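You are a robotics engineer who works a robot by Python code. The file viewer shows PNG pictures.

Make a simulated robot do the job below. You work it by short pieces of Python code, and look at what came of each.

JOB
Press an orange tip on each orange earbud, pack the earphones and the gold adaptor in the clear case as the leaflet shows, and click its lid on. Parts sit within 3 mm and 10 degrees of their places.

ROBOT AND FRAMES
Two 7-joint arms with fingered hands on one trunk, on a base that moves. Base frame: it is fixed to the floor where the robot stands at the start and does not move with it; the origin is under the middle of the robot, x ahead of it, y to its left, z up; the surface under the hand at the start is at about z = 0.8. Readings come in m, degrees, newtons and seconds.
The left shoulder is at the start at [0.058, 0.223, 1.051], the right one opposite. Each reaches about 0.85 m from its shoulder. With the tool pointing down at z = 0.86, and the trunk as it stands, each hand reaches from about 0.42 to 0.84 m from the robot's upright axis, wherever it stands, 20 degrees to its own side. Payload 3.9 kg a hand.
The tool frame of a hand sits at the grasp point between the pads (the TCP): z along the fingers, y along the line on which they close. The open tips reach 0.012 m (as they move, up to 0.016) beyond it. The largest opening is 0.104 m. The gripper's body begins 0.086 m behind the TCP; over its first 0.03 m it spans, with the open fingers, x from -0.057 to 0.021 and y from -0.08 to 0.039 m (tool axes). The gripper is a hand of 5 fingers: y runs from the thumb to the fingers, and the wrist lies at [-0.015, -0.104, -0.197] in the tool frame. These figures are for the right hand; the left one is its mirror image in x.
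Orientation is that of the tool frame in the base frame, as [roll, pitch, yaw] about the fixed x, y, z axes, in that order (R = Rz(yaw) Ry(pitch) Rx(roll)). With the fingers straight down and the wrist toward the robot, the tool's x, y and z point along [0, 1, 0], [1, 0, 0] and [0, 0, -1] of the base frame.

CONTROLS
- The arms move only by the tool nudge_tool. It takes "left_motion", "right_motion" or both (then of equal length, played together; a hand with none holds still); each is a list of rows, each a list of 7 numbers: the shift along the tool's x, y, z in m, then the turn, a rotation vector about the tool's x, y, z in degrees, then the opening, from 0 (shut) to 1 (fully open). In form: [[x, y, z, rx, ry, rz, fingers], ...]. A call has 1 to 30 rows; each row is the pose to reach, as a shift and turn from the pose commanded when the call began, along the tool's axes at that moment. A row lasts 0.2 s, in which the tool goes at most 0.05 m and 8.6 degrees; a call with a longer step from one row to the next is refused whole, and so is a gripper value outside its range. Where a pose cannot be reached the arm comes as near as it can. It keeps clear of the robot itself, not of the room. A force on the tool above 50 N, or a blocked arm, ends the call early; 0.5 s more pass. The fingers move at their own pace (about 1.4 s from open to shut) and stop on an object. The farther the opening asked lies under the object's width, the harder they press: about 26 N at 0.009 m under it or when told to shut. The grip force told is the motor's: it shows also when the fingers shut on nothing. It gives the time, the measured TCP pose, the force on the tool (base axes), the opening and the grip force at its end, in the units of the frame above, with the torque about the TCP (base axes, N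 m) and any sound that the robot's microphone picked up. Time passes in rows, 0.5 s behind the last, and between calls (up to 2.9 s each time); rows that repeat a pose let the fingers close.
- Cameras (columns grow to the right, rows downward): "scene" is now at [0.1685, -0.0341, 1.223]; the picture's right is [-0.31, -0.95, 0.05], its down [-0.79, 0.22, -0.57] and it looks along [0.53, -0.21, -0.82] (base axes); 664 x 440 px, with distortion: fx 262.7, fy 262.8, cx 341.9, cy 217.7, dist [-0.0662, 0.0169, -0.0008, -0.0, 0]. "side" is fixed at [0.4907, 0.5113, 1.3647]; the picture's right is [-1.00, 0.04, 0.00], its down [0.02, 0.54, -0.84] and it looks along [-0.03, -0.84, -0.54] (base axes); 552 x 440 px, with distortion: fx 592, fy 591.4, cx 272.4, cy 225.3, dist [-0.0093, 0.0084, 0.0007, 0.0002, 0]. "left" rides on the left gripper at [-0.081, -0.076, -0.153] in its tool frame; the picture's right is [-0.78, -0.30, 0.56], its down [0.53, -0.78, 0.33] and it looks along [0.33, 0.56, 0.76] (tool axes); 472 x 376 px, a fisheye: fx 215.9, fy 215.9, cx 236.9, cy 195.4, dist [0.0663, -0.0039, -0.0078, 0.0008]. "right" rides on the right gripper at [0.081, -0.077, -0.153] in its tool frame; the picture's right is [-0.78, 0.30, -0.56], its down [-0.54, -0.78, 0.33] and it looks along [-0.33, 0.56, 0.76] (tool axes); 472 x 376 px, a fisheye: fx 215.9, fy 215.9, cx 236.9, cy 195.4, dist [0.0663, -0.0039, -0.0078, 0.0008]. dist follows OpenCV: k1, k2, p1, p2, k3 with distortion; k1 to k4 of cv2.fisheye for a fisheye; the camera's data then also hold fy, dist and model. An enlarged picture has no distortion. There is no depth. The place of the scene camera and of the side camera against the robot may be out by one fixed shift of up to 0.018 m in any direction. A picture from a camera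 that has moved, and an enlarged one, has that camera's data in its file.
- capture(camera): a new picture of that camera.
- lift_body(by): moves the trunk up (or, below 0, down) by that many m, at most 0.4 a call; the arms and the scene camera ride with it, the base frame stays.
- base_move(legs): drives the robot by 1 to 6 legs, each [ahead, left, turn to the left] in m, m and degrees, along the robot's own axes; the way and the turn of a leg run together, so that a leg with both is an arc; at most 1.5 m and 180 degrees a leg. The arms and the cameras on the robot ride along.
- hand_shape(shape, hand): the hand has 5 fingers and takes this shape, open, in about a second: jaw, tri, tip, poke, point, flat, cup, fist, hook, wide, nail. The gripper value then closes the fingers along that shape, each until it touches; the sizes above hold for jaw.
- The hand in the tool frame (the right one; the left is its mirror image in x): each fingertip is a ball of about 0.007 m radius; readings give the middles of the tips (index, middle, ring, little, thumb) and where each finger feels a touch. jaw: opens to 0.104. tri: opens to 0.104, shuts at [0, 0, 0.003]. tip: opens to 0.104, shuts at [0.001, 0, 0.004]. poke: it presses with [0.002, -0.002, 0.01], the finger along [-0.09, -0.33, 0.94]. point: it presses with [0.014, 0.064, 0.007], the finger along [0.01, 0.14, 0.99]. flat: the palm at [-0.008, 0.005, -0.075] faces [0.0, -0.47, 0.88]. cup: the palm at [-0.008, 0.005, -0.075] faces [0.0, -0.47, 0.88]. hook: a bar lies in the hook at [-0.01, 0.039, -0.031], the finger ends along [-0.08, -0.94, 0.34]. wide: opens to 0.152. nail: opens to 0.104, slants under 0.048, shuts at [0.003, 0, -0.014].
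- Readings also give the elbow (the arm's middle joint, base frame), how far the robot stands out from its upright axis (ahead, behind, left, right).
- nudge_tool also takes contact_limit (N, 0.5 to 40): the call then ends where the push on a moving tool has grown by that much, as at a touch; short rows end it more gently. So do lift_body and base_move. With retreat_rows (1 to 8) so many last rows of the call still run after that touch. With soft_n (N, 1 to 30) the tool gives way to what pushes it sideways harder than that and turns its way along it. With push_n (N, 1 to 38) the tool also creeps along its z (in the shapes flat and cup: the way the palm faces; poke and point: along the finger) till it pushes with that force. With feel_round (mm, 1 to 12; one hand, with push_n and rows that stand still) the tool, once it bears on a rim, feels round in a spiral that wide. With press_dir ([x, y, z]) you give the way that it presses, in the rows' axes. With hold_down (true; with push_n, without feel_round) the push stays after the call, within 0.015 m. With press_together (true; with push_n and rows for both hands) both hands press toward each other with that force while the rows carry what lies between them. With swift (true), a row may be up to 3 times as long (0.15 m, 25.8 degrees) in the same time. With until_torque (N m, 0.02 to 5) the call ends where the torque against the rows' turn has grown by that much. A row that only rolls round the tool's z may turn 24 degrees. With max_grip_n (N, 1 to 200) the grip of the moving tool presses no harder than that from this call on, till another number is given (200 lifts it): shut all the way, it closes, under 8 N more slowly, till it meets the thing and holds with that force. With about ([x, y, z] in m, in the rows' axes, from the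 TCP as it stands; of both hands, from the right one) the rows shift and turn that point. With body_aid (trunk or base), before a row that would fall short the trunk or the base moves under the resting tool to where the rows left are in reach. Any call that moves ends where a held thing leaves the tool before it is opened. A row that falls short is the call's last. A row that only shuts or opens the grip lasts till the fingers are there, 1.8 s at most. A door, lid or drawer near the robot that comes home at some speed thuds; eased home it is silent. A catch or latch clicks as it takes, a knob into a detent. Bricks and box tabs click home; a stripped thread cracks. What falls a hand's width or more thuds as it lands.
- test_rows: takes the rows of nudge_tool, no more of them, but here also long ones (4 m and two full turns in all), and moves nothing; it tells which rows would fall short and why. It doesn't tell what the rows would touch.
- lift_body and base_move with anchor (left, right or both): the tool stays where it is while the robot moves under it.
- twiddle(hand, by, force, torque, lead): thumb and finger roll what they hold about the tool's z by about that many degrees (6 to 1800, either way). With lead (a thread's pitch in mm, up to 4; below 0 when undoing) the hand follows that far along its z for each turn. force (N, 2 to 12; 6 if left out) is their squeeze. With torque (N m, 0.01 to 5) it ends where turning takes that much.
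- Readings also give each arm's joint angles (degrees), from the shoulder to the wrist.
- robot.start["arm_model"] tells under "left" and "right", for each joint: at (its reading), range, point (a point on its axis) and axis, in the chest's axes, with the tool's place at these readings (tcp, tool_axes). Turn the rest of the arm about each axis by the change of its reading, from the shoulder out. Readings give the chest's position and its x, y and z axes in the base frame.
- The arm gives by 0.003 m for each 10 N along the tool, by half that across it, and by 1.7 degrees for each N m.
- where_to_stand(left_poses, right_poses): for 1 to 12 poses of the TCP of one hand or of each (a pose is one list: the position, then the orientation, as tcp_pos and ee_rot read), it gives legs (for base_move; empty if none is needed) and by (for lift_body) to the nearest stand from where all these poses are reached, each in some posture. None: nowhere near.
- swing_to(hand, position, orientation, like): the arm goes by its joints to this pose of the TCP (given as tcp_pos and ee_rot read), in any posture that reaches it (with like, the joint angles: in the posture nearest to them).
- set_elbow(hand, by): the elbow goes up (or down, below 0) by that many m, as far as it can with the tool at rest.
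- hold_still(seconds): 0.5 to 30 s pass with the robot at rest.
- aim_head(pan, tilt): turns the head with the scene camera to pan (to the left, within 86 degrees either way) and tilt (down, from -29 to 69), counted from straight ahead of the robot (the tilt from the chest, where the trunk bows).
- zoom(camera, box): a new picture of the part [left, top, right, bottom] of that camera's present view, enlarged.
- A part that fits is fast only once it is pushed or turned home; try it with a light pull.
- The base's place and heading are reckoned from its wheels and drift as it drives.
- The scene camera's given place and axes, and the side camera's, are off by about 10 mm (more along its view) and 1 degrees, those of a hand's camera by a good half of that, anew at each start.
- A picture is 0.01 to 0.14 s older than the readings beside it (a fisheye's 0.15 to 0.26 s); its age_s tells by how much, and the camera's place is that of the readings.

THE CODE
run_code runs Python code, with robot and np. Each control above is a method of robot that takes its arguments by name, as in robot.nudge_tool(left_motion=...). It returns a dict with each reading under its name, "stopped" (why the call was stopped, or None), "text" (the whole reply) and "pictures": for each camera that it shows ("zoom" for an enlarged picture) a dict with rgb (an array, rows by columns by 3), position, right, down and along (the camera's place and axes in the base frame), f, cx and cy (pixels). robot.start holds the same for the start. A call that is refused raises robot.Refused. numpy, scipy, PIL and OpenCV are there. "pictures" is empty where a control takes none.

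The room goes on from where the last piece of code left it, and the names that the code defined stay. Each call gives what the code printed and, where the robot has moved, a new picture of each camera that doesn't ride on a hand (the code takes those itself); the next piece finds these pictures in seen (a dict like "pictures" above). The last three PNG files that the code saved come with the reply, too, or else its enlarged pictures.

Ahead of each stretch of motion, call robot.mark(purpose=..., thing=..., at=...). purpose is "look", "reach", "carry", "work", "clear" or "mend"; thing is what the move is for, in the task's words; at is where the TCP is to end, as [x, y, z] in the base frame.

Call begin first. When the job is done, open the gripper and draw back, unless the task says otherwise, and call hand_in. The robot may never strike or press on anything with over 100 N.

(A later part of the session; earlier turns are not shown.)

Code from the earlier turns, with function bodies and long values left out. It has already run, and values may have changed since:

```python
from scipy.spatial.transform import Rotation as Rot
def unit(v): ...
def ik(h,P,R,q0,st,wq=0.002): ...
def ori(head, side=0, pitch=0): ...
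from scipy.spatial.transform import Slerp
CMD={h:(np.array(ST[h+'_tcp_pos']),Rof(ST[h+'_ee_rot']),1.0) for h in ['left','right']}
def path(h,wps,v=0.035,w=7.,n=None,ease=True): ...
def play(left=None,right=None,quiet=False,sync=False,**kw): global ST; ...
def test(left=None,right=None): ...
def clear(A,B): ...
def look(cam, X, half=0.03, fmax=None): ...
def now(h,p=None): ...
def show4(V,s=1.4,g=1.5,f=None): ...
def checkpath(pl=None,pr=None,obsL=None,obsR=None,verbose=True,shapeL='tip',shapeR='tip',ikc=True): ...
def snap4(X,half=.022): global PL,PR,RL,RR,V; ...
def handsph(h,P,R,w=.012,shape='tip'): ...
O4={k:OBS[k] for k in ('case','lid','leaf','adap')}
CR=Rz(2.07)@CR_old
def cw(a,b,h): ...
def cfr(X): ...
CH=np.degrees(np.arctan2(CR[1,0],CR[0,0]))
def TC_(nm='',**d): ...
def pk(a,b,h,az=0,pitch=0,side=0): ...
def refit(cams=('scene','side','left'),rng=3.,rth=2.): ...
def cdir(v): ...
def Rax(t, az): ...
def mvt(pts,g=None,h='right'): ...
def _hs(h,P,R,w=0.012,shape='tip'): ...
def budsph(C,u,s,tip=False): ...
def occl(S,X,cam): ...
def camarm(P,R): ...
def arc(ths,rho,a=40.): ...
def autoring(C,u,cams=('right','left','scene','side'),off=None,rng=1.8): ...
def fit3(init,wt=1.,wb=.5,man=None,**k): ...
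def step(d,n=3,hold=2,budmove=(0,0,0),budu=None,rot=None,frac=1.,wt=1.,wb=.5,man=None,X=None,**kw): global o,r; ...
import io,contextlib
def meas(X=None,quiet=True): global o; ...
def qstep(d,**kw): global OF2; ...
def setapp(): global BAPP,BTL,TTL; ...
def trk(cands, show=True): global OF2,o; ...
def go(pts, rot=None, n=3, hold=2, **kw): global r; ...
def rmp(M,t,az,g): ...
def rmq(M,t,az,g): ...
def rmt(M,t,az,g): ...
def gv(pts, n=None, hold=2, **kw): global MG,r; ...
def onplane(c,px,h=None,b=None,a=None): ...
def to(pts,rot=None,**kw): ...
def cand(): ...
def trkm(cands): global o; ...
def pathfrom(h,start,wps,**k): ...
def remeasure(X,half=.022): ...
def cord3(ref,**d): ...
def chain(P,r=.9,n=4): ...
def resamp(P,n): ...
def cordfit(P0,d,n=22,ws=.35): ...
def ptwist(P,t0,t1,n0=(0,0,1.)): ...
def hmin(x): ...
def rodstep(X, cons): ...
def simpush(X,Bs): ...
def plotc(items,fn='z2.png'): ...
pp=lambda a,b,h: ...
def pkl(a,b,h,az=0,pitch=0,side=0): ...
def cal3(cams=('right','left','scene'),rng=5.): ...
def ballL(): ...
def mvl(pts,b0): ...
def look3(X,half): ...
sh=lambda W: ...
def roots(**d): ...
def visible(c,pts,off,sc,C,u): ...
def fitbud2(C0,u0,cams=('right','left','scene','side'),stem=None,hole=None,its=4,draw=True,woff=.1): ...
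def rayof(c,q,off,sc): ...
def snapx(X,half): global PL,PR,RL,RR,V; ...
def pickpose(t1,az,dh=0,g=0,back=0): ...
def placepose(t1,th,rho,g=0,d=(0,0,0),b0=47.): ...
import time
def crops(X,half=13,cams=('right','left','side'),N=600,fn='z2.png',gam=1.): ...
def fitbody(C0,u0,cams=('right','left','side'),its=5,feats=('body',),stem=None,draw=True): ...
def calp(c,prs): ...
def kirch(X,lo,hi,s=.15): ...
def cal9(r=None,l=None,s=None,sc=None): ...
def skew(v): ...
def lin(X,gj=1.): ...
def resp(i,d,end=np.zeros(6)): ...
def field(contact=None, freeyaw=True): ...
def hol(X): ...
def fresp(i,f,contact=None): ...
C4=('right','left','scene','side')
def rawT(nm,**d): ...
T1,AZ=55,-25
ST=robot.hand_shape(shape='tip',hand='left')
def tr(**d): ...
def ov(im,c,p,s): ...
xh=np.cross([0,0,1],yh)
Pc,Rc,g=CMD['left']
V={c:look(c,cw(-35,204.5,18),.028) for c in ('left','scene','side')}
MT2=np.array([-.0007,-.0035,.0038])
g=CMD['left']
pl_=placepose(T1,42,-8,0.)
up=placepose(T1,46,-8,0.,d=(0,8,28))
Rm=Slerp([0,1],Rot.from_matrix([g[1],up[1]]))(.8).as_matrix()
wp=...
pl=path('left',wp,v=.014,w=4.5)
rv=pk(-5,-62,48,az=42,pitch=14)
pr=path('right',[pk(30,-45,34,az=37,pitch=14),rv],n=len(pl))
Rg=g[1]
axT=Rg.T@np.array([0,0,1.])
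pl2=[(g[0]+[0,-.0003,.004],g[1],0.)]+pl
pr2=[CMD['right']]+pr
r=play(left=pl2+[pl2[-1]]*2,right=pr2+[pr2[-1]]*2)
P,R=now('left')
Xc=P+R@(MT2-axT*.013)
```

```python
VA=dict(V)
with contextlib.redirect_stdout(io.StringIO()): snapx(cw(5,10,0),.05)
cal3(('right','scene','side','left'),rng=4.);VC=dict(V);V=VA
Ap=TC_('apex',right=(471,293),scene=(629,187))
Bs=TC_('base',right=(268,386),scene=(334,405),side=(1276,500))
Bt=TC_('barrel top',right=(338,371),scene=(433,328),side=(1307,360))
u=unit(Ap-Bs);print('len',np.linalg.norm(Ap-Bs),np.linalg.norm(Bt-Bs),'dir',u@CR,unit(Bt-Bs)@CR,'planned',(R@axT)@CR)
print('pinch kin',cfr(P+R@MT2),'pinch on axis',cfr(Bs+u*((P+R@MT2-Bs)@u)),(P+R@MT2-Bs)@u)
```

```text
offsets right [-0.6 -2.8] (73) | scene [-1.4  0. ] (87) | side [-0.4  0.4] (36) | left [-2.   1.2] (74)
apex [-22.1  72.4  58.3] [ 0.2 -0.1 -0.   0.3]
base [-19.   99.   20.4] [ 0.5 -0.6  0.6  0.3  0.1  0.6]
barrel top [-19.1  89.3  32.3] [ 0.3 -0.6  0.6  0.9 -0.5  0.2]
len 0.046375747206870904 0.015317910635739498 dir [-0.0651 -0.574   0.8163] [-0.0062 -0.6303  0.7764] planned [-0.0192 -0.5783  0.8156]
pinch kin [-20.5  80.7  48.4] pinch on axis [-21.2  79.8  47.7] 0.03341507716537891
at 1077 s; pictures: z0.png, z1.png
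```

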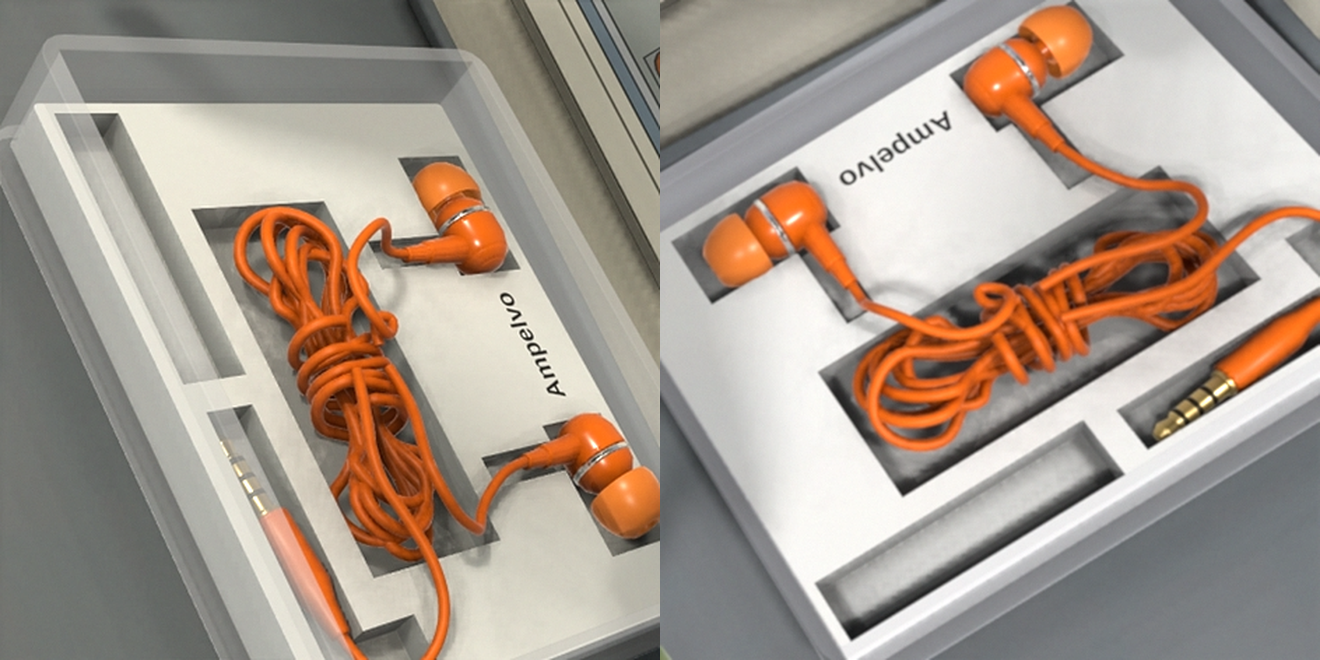

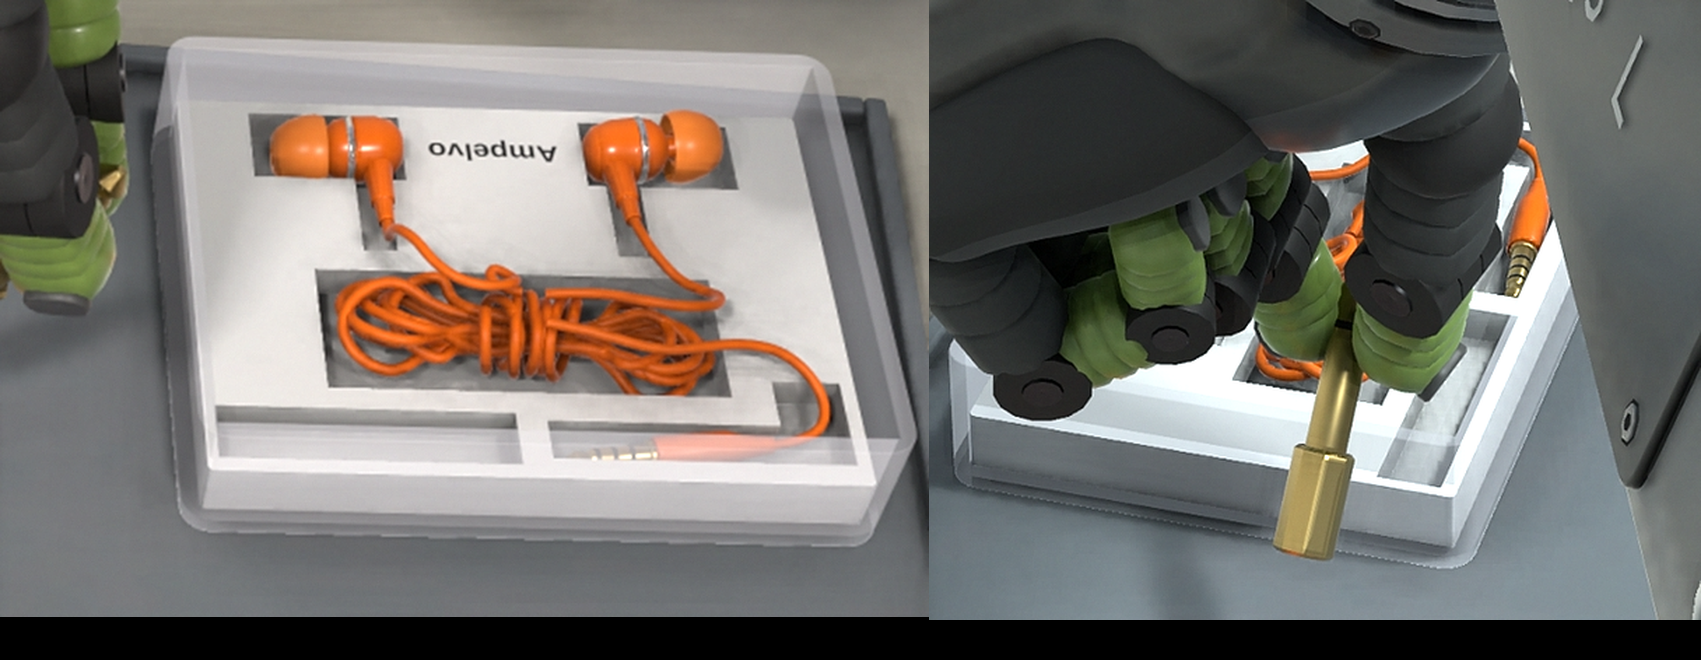

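```python
Pc,Rc,_=CMD['left'];u=unit(cdir((-.05,-.59,.805)))
BT=Rc.T@(Bs-Pc);UT=Rc.T@u     # adaptor base and axis in the commanded tool frame (includes present static error)
def aplace(th,rho,b0=44.5,d=(0,0,0),g=0.):
    t=np.radians(th);ax=cdir((0,-np.cos(t),np.sin(t)));n=cdir((0,np.sin(t),np.cos(t)))
    Rb=ori(CH,-T1+(90-th),0);v=Rb@UT;Ra=Rot.from_rotvec(np.cross(v,ax)/max(np.linalg.norm(np.cross(v,ax)),1e-9)*np.arccos(np.clip(v@ax,-1,1))).as_matrix()@Rb
    Ra=Rot.from_rotvec(ax*np.radians(rho)).as_matrix()@Ra
    Bw=cw(-21.6+d[0],b0+d[1],-5.8+d[2])+n*.0045;return (Bw-Ra@BT,Ra,g)
q0=np.array(ST['left_joint angles']);SR=handsph('right',*CMD['right'][:2],shape='poke')
for th in (43,46,49):
    for rho in (0,-10,-20,-30):
        P_,R_,_=aplace(th,rho);S=handsph('left',P_,R_,.006,'tip');S2=handsph('left',P_,R_,.014,'tip');q,e1,e2,m=ik('left',P_,R_,q0,ST)
        ft=np.array(ST['left_fingertips']);print(th,rho,'case',clear(S,O4['case']),clear(S2,O4['case'])[0],'hands',clear(S,SR)[0],'margin %.1f'%m,'thumb',cfr(P_+R_@ft[4]),'index',cfr(P_+R_@ft[0]))
```

```text
43 0 case (np.float64(3.4), 15, 78) 4.1 hands 17.7 margin 9.0 thumb [-32.2  24.3  23.3] index [-15.3  23.2  21.7]
43 -10 case (np.float64(4.5), 15, 80) 5.6 hands 37.7 margin 8.6 thumb [-31.5  25.5  24.6] index [-15.2  22.4  20.8]
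43 -20 case (np.float64(5.7), 15, 82) 6.9 hands 44.6 margin 6.4 thumb [-30.6  26.6  25.8] index [-15.3  21.7  20. ]
43 -30 case (np.float64(6.8), 15, 82) 8.2 hands 42.8 margin 1.8 thumb [-29.3  27.6  26.8] index [-15.6  21.   19.3]
46 0 case (np.float64(4.4), 15, 80) 5.1 hands 26.0 margin 11.1 thumb [-32.2  25.8  24.3] index [-15.3  24.7  22.7]
46 -10 case (np.float64(5.5), 15, 82) 6.5 hands 45.7 margin 10.8 thumb [-31.5  27.1  25.5] index [-15.2  23.9  22. ]
46 -20 case (np.float64(6.6), 15, 82) 7.8 hands 55.0 margin 8.7 thumb [-30.6  28.3  26.7] index [-15.3  23.1  21.2]
46 -30 case (np.float64(7.6), 15, 84) 9.0 hands 51.8 margin 4.3 thumb [-29.3  29.4  27.7] index [-15.6  22.3  20.4]
49 0 case (np.float64(5.4), 15, 82) 6.1 hands 35.0 margin 13.1 thumb [-32.2  27.4  25.2] index [-15.3  26.2  23.7]
49 -10 case (np.float64(6.5), 15, 84) 7.4 hands 54.4 margin 12.8 thumb [-31.5  28.8  26.4] index [-15.2  25.3  23. ]
49 -20 case (np.float64(7.5), 15, 84) 8.6 hands 61.1 margin 10.8 thumb [-30.6  30.   27.5] index [-15.3  24.5  22.3]
49 -30 case (np.float64(8.4), 15, 86) 9.7 hands 58.2 margin 6.7 thumb [-29.3  31.1  28.4] index [-15.6  23.7  21.6]
at 1077 s; pictures: none, as the robot has not moved
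```

```python
p=path('left',[aplace(48,-10,d=(0,16,24)),aplace(44,-10,d=(0,-1.5,21)),aplace(43,-10,d=(0,-1,8.5))],v=.011,w=4)
checkpath(p,None,{k:O4[k] for k in ('case','leaf')},None,shapeR='poke')
print([(cfr(P_+R_@BT)[1:].round().astype(int).tolist()) for P_,R_,_ in p])
robot.mark(purpose='carry',thing='gold adaptor, to its slot',at=aplace(43,-10)[0].round(4).tolist())
r=play(left=p+[p[-1]]*2)
with contextlib.redirect_stdout(io.StringIO()): snapx(cw(5,10,0),.05)
cal3(('right','scene','left'),rng=4.)
snapx(cw(-21.6,32,12),.028)
print('expected base',cfr(CMD['left'][0]+CMD['left'][1]@BT))
```

```text
8 rows {'l-case': (13.1, 7), 'l-leaf': (94.6, 7), 'l-low': (34.3, 7), 'l-ikerr': (-0.0, 7), 'l-margin': (8.4, 7), 'l-tab': (192.0, 0), 'hands': (39.6, 7)} {'left': [101, -15, -90, 72, 68, -70, 72], 'right': [106, 95, -99, 126, 81, -38, 10]}
[[92, 21], [83, 21], [75, 21], [66, 21], [56, 21], [47, 20], [46, 15], [47, 6]]
left [ 0.4631 -0.2512  0.8538] [-171.4    9.6   68.8] dev mm [ 2.7  1.6 -1.1] deg 0.1 F [0.1, -0.3, 0.7] w 0.0 g 4.0
    q [102 -14 -91  72  69 -70  72] idx [-0.0005, 0.0054, 0.0047] th [0.0007, -0.0115, 0.0032]
  > left_mean force: [0.54, -0.3, -0.58]
  > left_touch: [[-0.0007, -0.0002, 0.0041], -, -, -, [-0.0009, -0.0062, 0.0045]]
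  > right_mean force: [-0.11, 0.08, 0.32]
  > left joints allow a turn about the tool's z of: [90.0, -20.0]
offsets right [-0.6 -2.4] (59) | scene [-1.2  0.2] (73) | left [-1.2  3.6] (54)
[('right', 660), ('left', 660), ('scene', 929), ('side', 772)]
expected base [-21.6  46.6   6. ]
at 1079 s; pictures: scene, side, z0.png, z1.png
```

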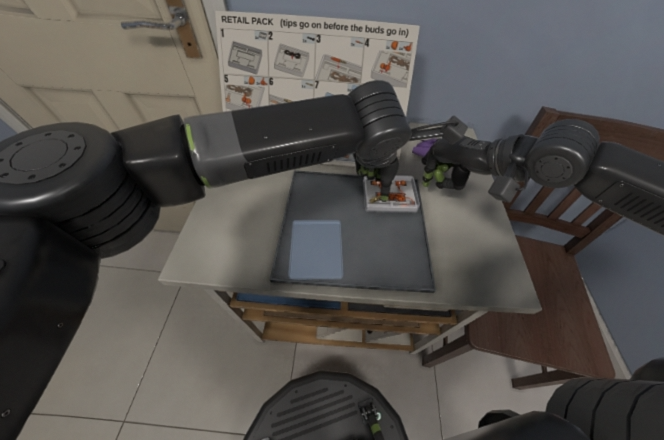

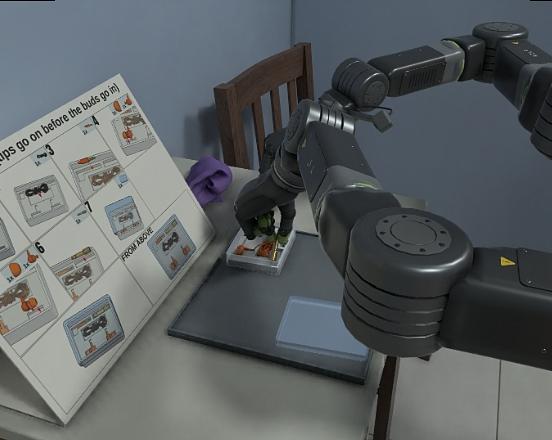

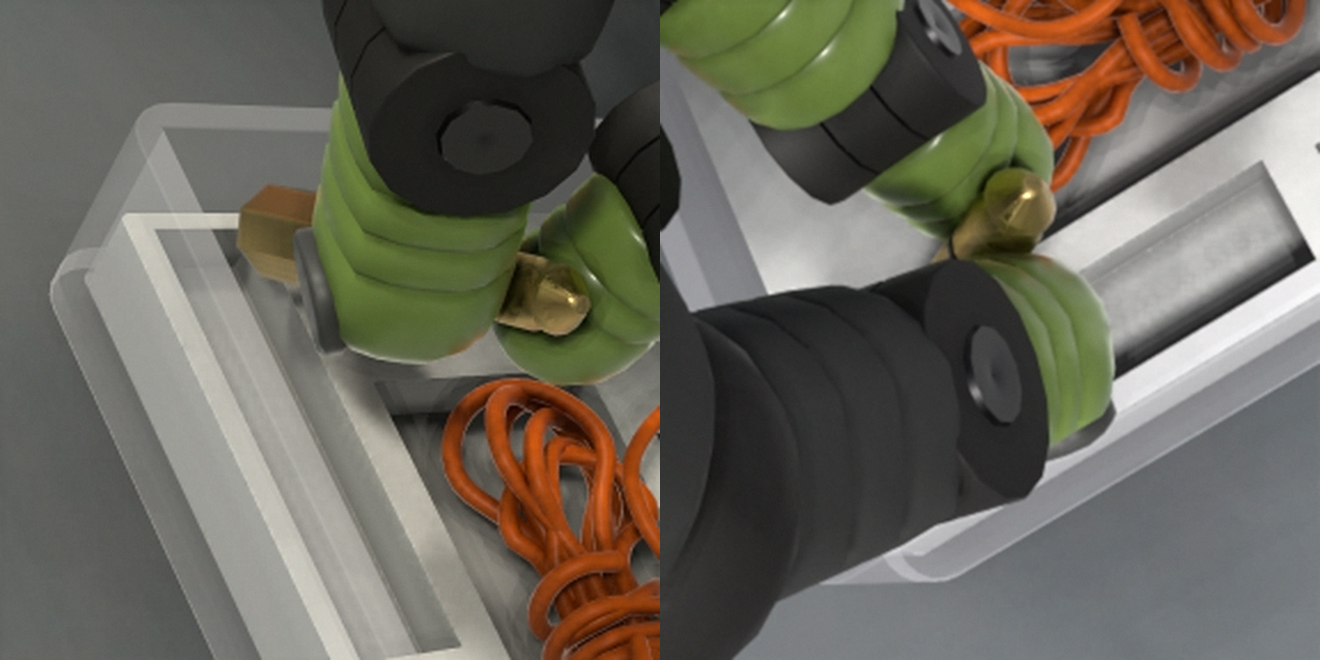

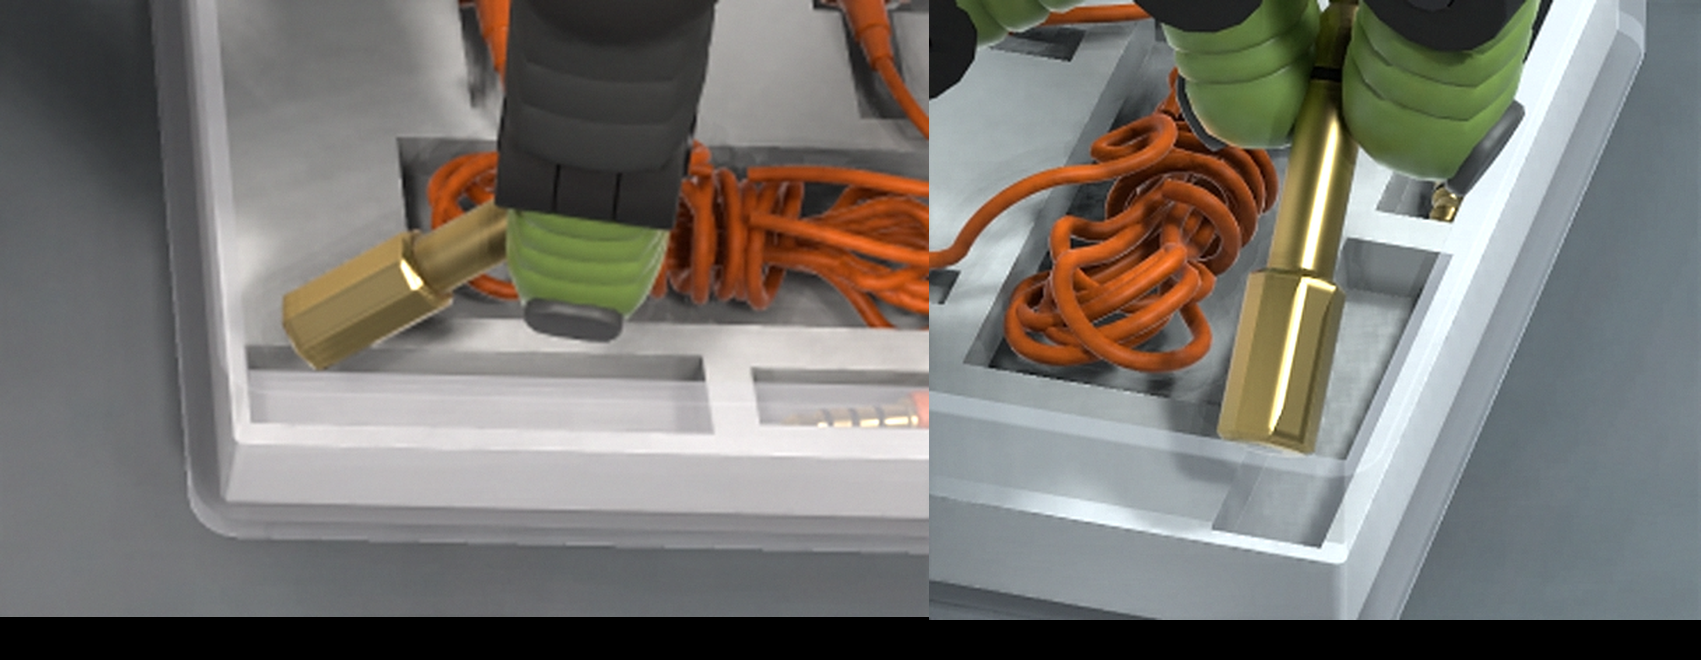

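```python
S1,S2,S3,S4=(-16.8,51,0),(-26.4,51,0),(-16.8,3,0),(-26.4,3,0)
calp('scene',[(S1,(247,346)),(S2,(250,424)),(S3,(704,356)),(S4,(713,433))])
calp('side',[(S1,(1212,528)),(S2,(1322,547)),(S3,(1347,238)),(S4,(1439,251))])
calp('right',[(S2,(156,228)),(S3,(458,650))]);calp('left',[(S3,(1261,161)),(S4,(1314,258))])
Bs=TC_('base',scene=(303,332),side=(1267,441),right=(264,230))
Bt=TC_('barrel top',scene=(428,268),side=(1297,281))
Ap=TC_('apex',right=(578,303),left=(1035,194))
print(unit(Ap-Bs)@CR,unit(Bt-Bs)@CR,np.linalg.norm(Ap-Bs))
```

```text
scene [[-1.1, 0.0], [-1.6, 0.7], [-1.1, 0.2], [-1.4, 0.7]] was [-1.2  0.2]
side [[0.0, 0.3], [0.8, 0.5], [0.1, 0.5], [-0.4, 0.3]] was [-0.4  0.4]
right [[-0.9, -2.7], [-1.0, -2.3]] was [-0.6 -2.4]
left [[-1.5, 3.7], [-1.4, 4.3]] was [-1.2  3.6]
base [-20.3  45.9   6.9] [ 0.3  0.2 -0.1  0.1  0.1 -0.3]
barrel top [-20.3  35.1  17.6] [-0.   0.1 -0.  -0.1]
apex [-20.9  12.9  39.8] [-0.2 -0.2  0.1 -0.3]
[-0.0121 -0.7078  0.7063] [ 0.0015 -0.7125  0.7017] 0.046672538366225105
at 1079 s; pictures: none, as the robot has not moved
```

```python
p=mvl([(-21.2,46.2,5.6),(-21.6,46.6,3.8),(-21.6,46.9,2),(-21.6,47.1,.3),(-21.6,47.2,-1),(-21.6,47.2,-2),(-21.6,47.2,-2),(-21.6,47.2,-2)],cfr(Bs))
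r=play(left=p,contact_limit=2.2)
snapx(cw(-21.6,32,8),.028)
```

```text
left [ 0.4614 -0.2511  0.8451] [-171.3    9.6   68.8] dev mm [ 1.9  0.1 -0.9] deg 0.2 F [0.0, 0.1, -0.8] w 0.0 g 3.2
    q [101 -14 -92  73  68 -69  73] idx [-0.0005, 0.0054, 0.0047] th [0.0007, -0.0115, 0.0032]
  > left_mean force: [-0.07, 0.2, -0.43]
  > left_touch: [[-0.0014, 0.0, 0.0036], -, -, -, [0.0001, -0.0064, 0.0041]]
  > right_mean force: [0.27, -0.21, 0.22]
  > left joints allow a turn about the tool's z of: [90.0, -20.0]
[('right', 660), ('left', 660), ('scene', 929), ('side', 772)]
at 1081 s; pictures: scene, side, z0.png, z1.png
```

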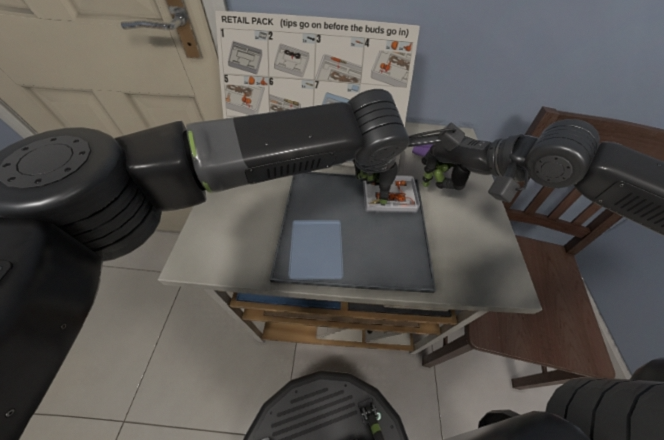

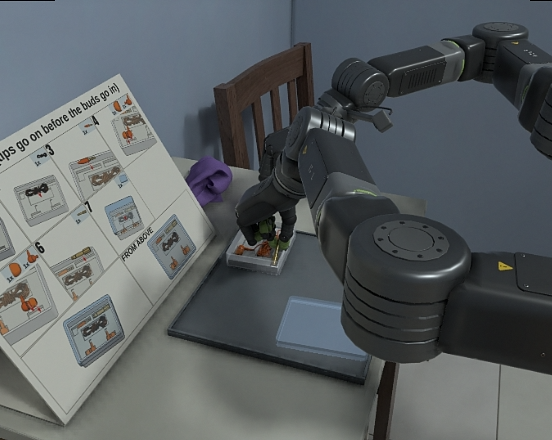

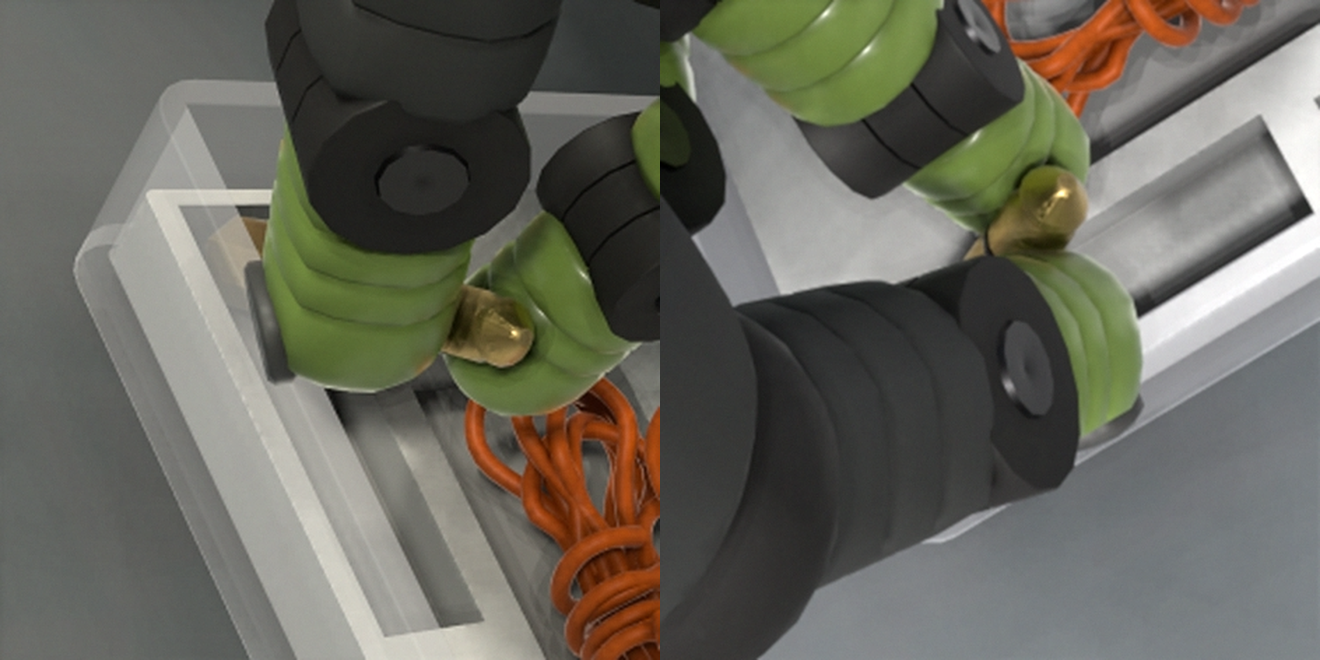

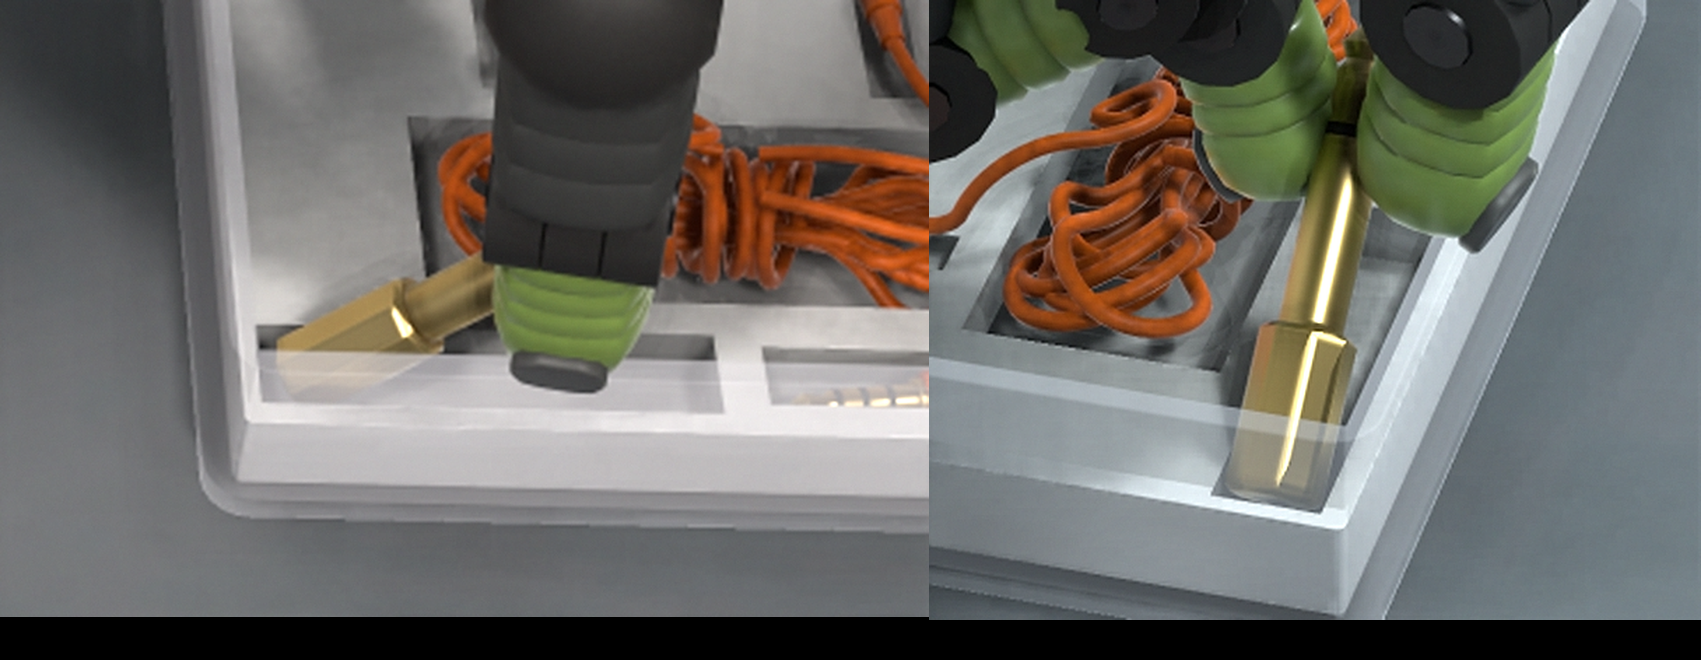

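```python
p=mvl([(0,.8,-.8),(0,1.4,-1.6),(0,1.8,-2.3),(0,2,-2.8),(0,2,-2.8)],np.zeros(3))
r=play(left=p,contact_limit=2.5)
Pc,Rc,_=CMD['left']
r=play(left=[(Pc,Rc,.13)]*4)
snapx(cw(-21.6,27,4),.032)
```

```text
left [ 0.4611 -0.2483  0.8432] [-171.6    9.7   68.8] dev mm [1. 1. 0.] deg 0.2 F [-1.2, -0.4, 0.9] w 0.0 g 3.9
    q [100 -13 -92  73  68 -69  73] idx [-0.0005, 0.0054, 0.0047] th [0.0007, -0.0115, 0.0032]
  > left_touch: [[-0.0011, 0.0001, 0.0034], -, -, -, [-0.0011, -0.0052, 0.0044]]
  > left joints allow a turn about the tool's z of: [90.0, -20.0]
left [ 0.4615 -0.2479  0.8427] [-171.5    9.6   68.8] dev mm [ 1.4  1.4 -0.5] deg 0.1 F [0.7, 0.3, 0.3] w 0.0116 g 0.1
    q [100 -13 -92  73  68 -69  73] idx [-0.0005, 0.0142, 0.0036] th [-0.0007, -0.016, 0.0032]
  > left_mean force: [0.03, -0.47, 0.4]
  > right_mean force: [0.16, -0.12, -0.07]
  > left joints allow a turn about the tool's z of: [90.0, -20.0]
[('right', 660), ('left', 660), ('scene', 929), ('side', 772)]
at 1084 s; pictures: scene, side, z0.png, z1.png
```

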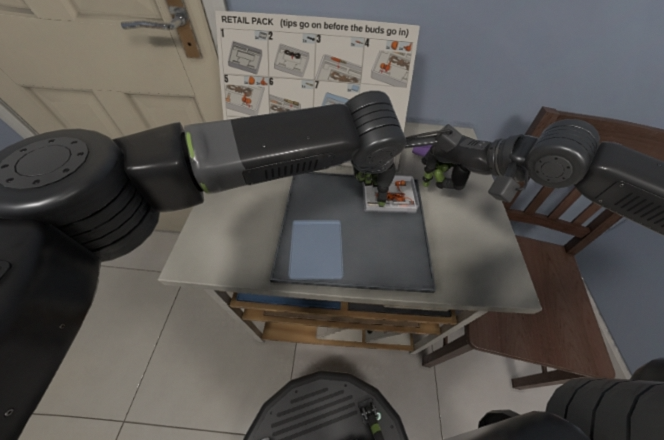

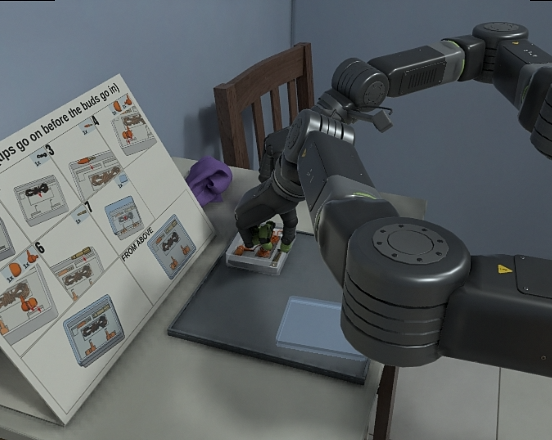

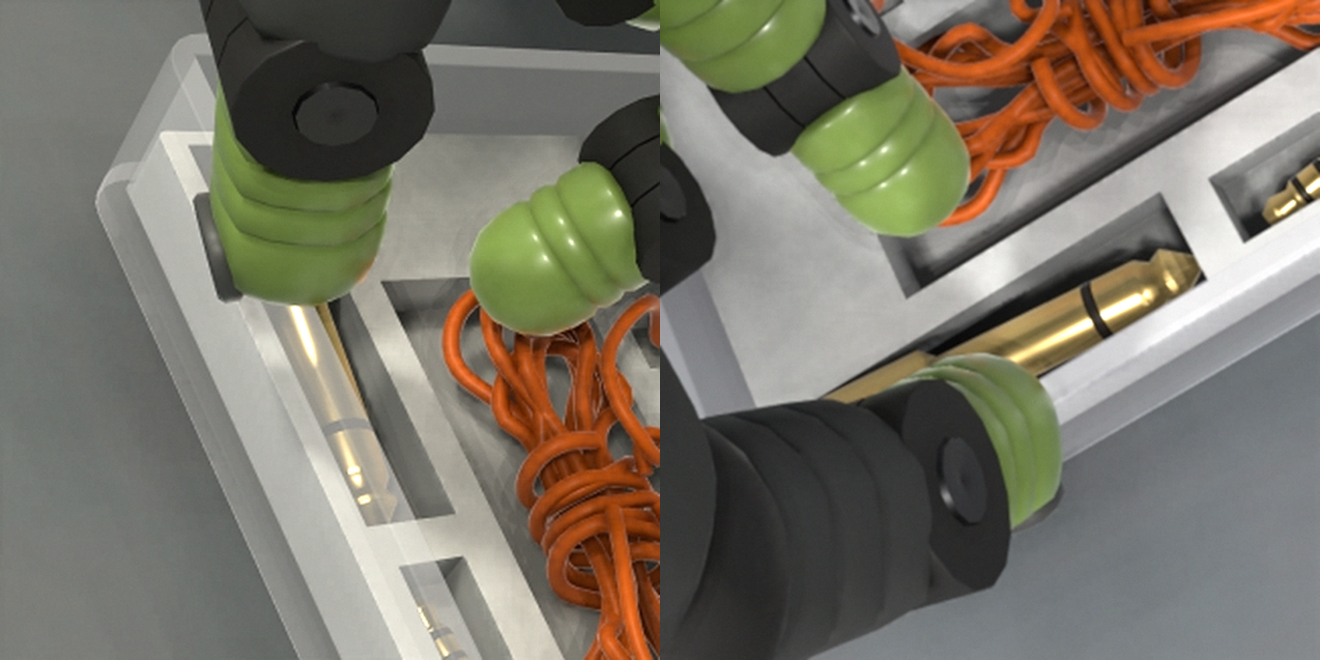

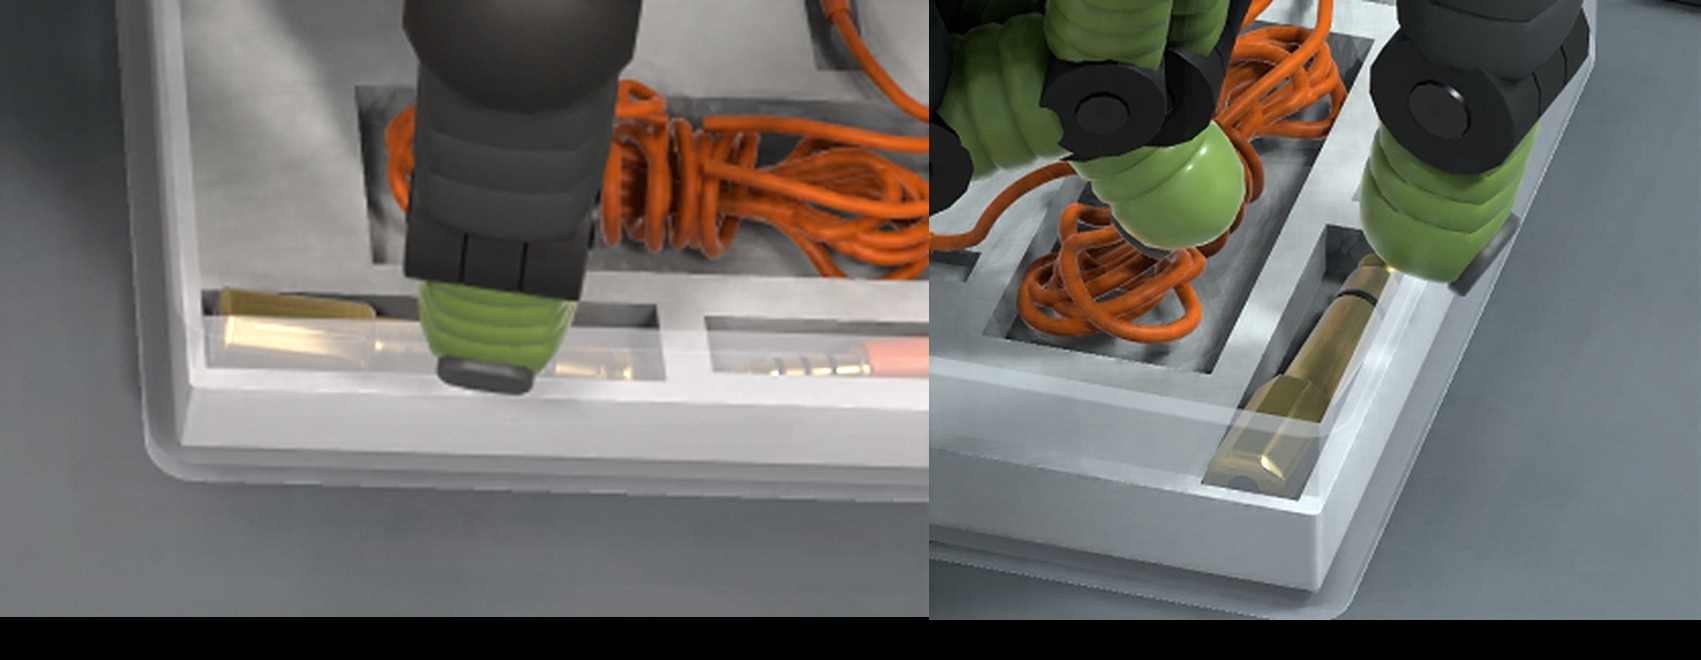

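```python
Pc,Rc,g=CMD['left']
park=(np.array([0.4178,-0.0617,0.8849]),Rot.from_euler('xyz',[180,35,73.9],degrees=True).as_matrix(),.13)
p=path('left',[(Pc+[0,.002,.014],Rc,g),(Pc+[-.012,.06,.036],Slerp([0,1],Rot.from_matrix([Rc,park[1]]))(.4).as_matrix(),g),park],v=.028)
checkpath(p,None,{k:O4[k] for k in ('case','leaf','lid')},None,shapeR='poke')
robot.mark(purpose='clear',thing='gold adaptor',at=park[0].round(4).tolist())
r=play(left=p+[p[-1]]*2)
with contextlib.redirect_stdout(io.StringIO()): snap4(cw(15,5,0),.05)
refit()
snap4(cw(8,0,0),.058);print(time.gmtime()[3:6])
```

```text
9 rows {'l-case': (20.5, 0), 'l-leaf': (98.8, 0), 'l-lid': (53.0, 3), 'l-low': (39.7, 0), 'l-ikerr': (-0.0, 8), 'l-margin': (10.9, 0), 'l-tab': (178.0, 7), 'hands': (45.8, 0)} {'left': [85, 33, -77, 126, 52, -62, 91], 'right': [106, 95, -99, 126, 80, -38, 10]}
left [ 0.4198 -0.0615  0.8839] [-179.9   34.9   73.9] dev mm [ 2.   0.2 -1. ] deg 0.1 F [0.6, 0.7, 0.6] w 0.0115 g 0.1
    q [ 92  34 -85 126  52 -57  96] idx [-0.0005, 0.0142, 0.0036] th [-0.0007, -0.016, 0.0032]
  > left_mean force: [-0.14, 0.48, -0.01]
  > right_mean force: [-0.16, 0.02, 0.28]
  > left joints allow a turn about the tool's z of: [40.0, -150.0]
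case moved [-0.48  1.73 -0.45] score 217 CH -17.4
offsets right [-0.4 -2.4] (69) | left [-1.4  1.4] (79) | scene [-1.2  0. ] (86) | side [-0.2  0. ] (83)
[('right', 660), ('left', 660), ('scene', 929), ('side', 772)]
(18, 3, 14)
at 1086 s; pictures: scene, side, z0.png, z1.png
```

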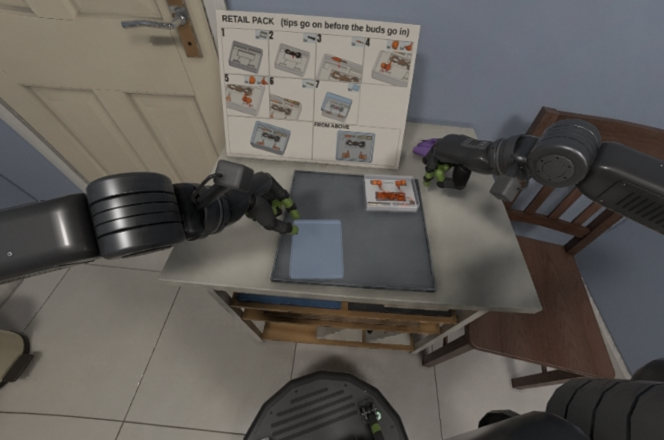

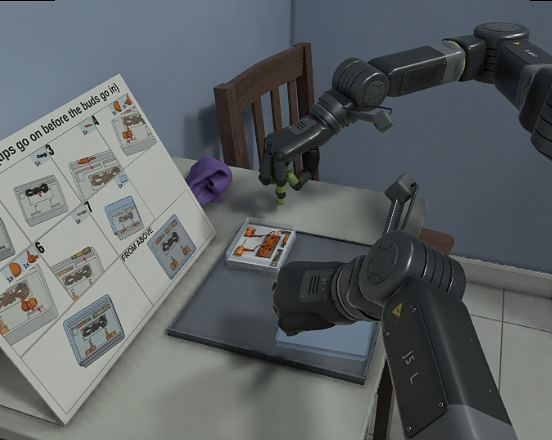

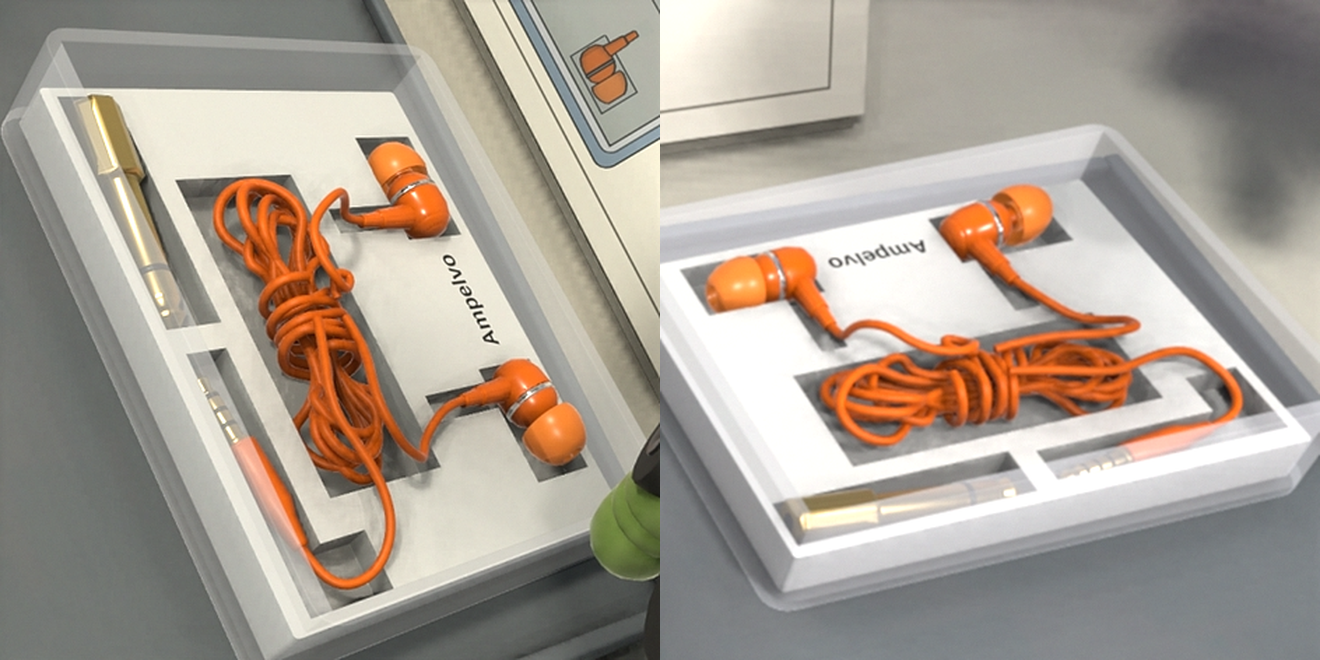

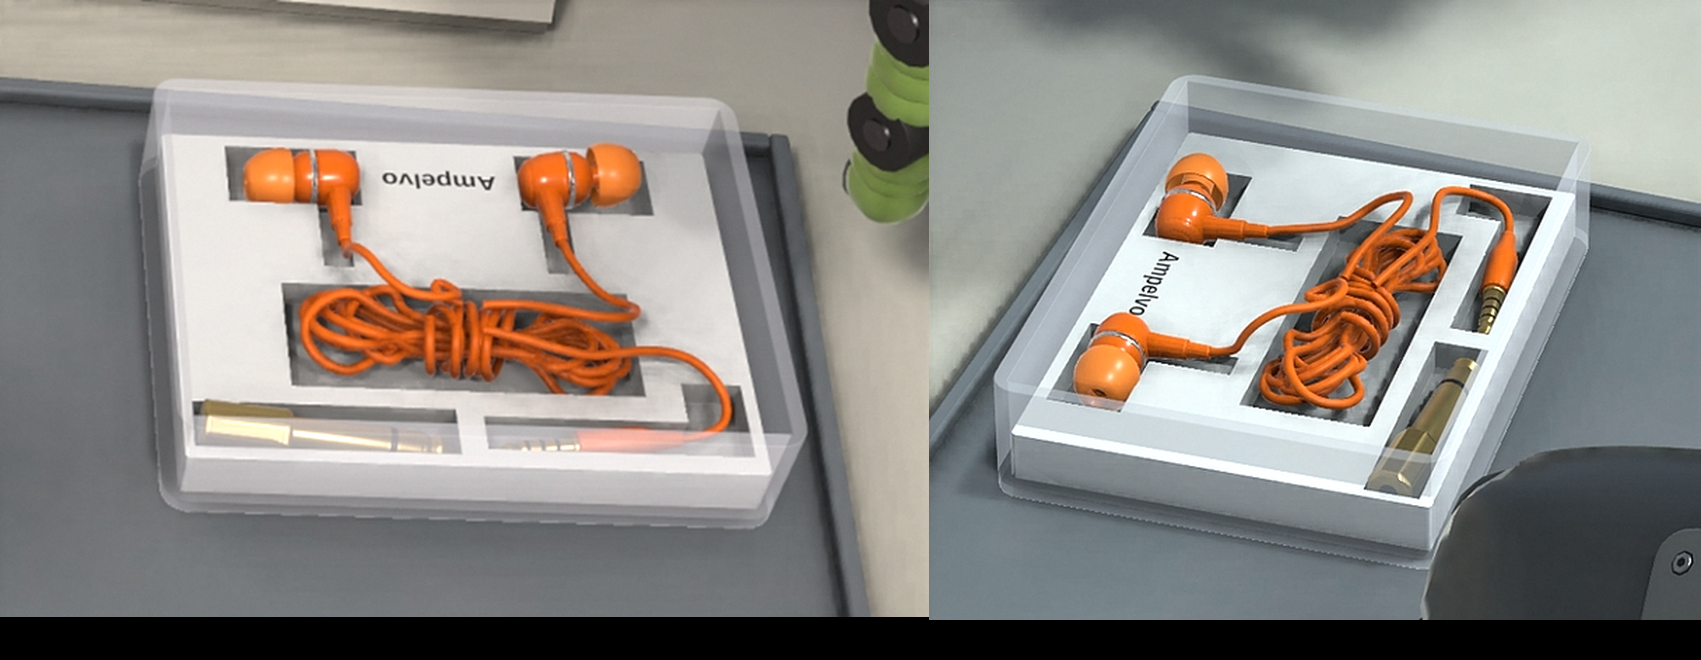

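```python
with contextlib.redirect_stdout(io.StringIO()): snap4(cw(38,-27,2),.022)
CL,uL=fitbody((40.8,-22.6,-.4),(.03,-1,.14),cams=C4,feats=('body','sil'),draw=False)
with contextlib.redirect_stdout(io.StringIO()): snap4(cw(38,27,2),.022)
CRb,uRb=fitbody((39.5,22.2,.6),(0,1,-.1),cams=C4,feats=('body','sil'),draw=False)
snap4(cw(-21.6,12,-1),.04)
```

```text
n {'right': (71, 20), 'left': (63, 22), 'scene': (71, 25), 'side': (54, 28)} scale 0.7% tip gap 0.59 doff [ 0.  -0.1  0.   0.1  0.1 -0.2  0.1  0.1]
bud [ 40.7 -22.9  -0.2] elev 11.1 yaw 2.6 dome centre [ 41.1 -32.4   1.7]
n {'right': (46, 21), 'left': (48, 22), 'scene': (50, 23), 'side': (40, 22)} scale -0.6% tip gap -0.36 doff [ 0.  -0.   0.   0.1  0.1 -0.2  0.1  0.1]
bud [39.2 22.   0.3] elev -2.6 yaw -0.9 dome centre [39.1 31.6 -0.1]
[('right', 660), ('left', 660), ('scene', 929), ('side', 772)]
at 1086 s; pictures: z0.png, z1.png
```

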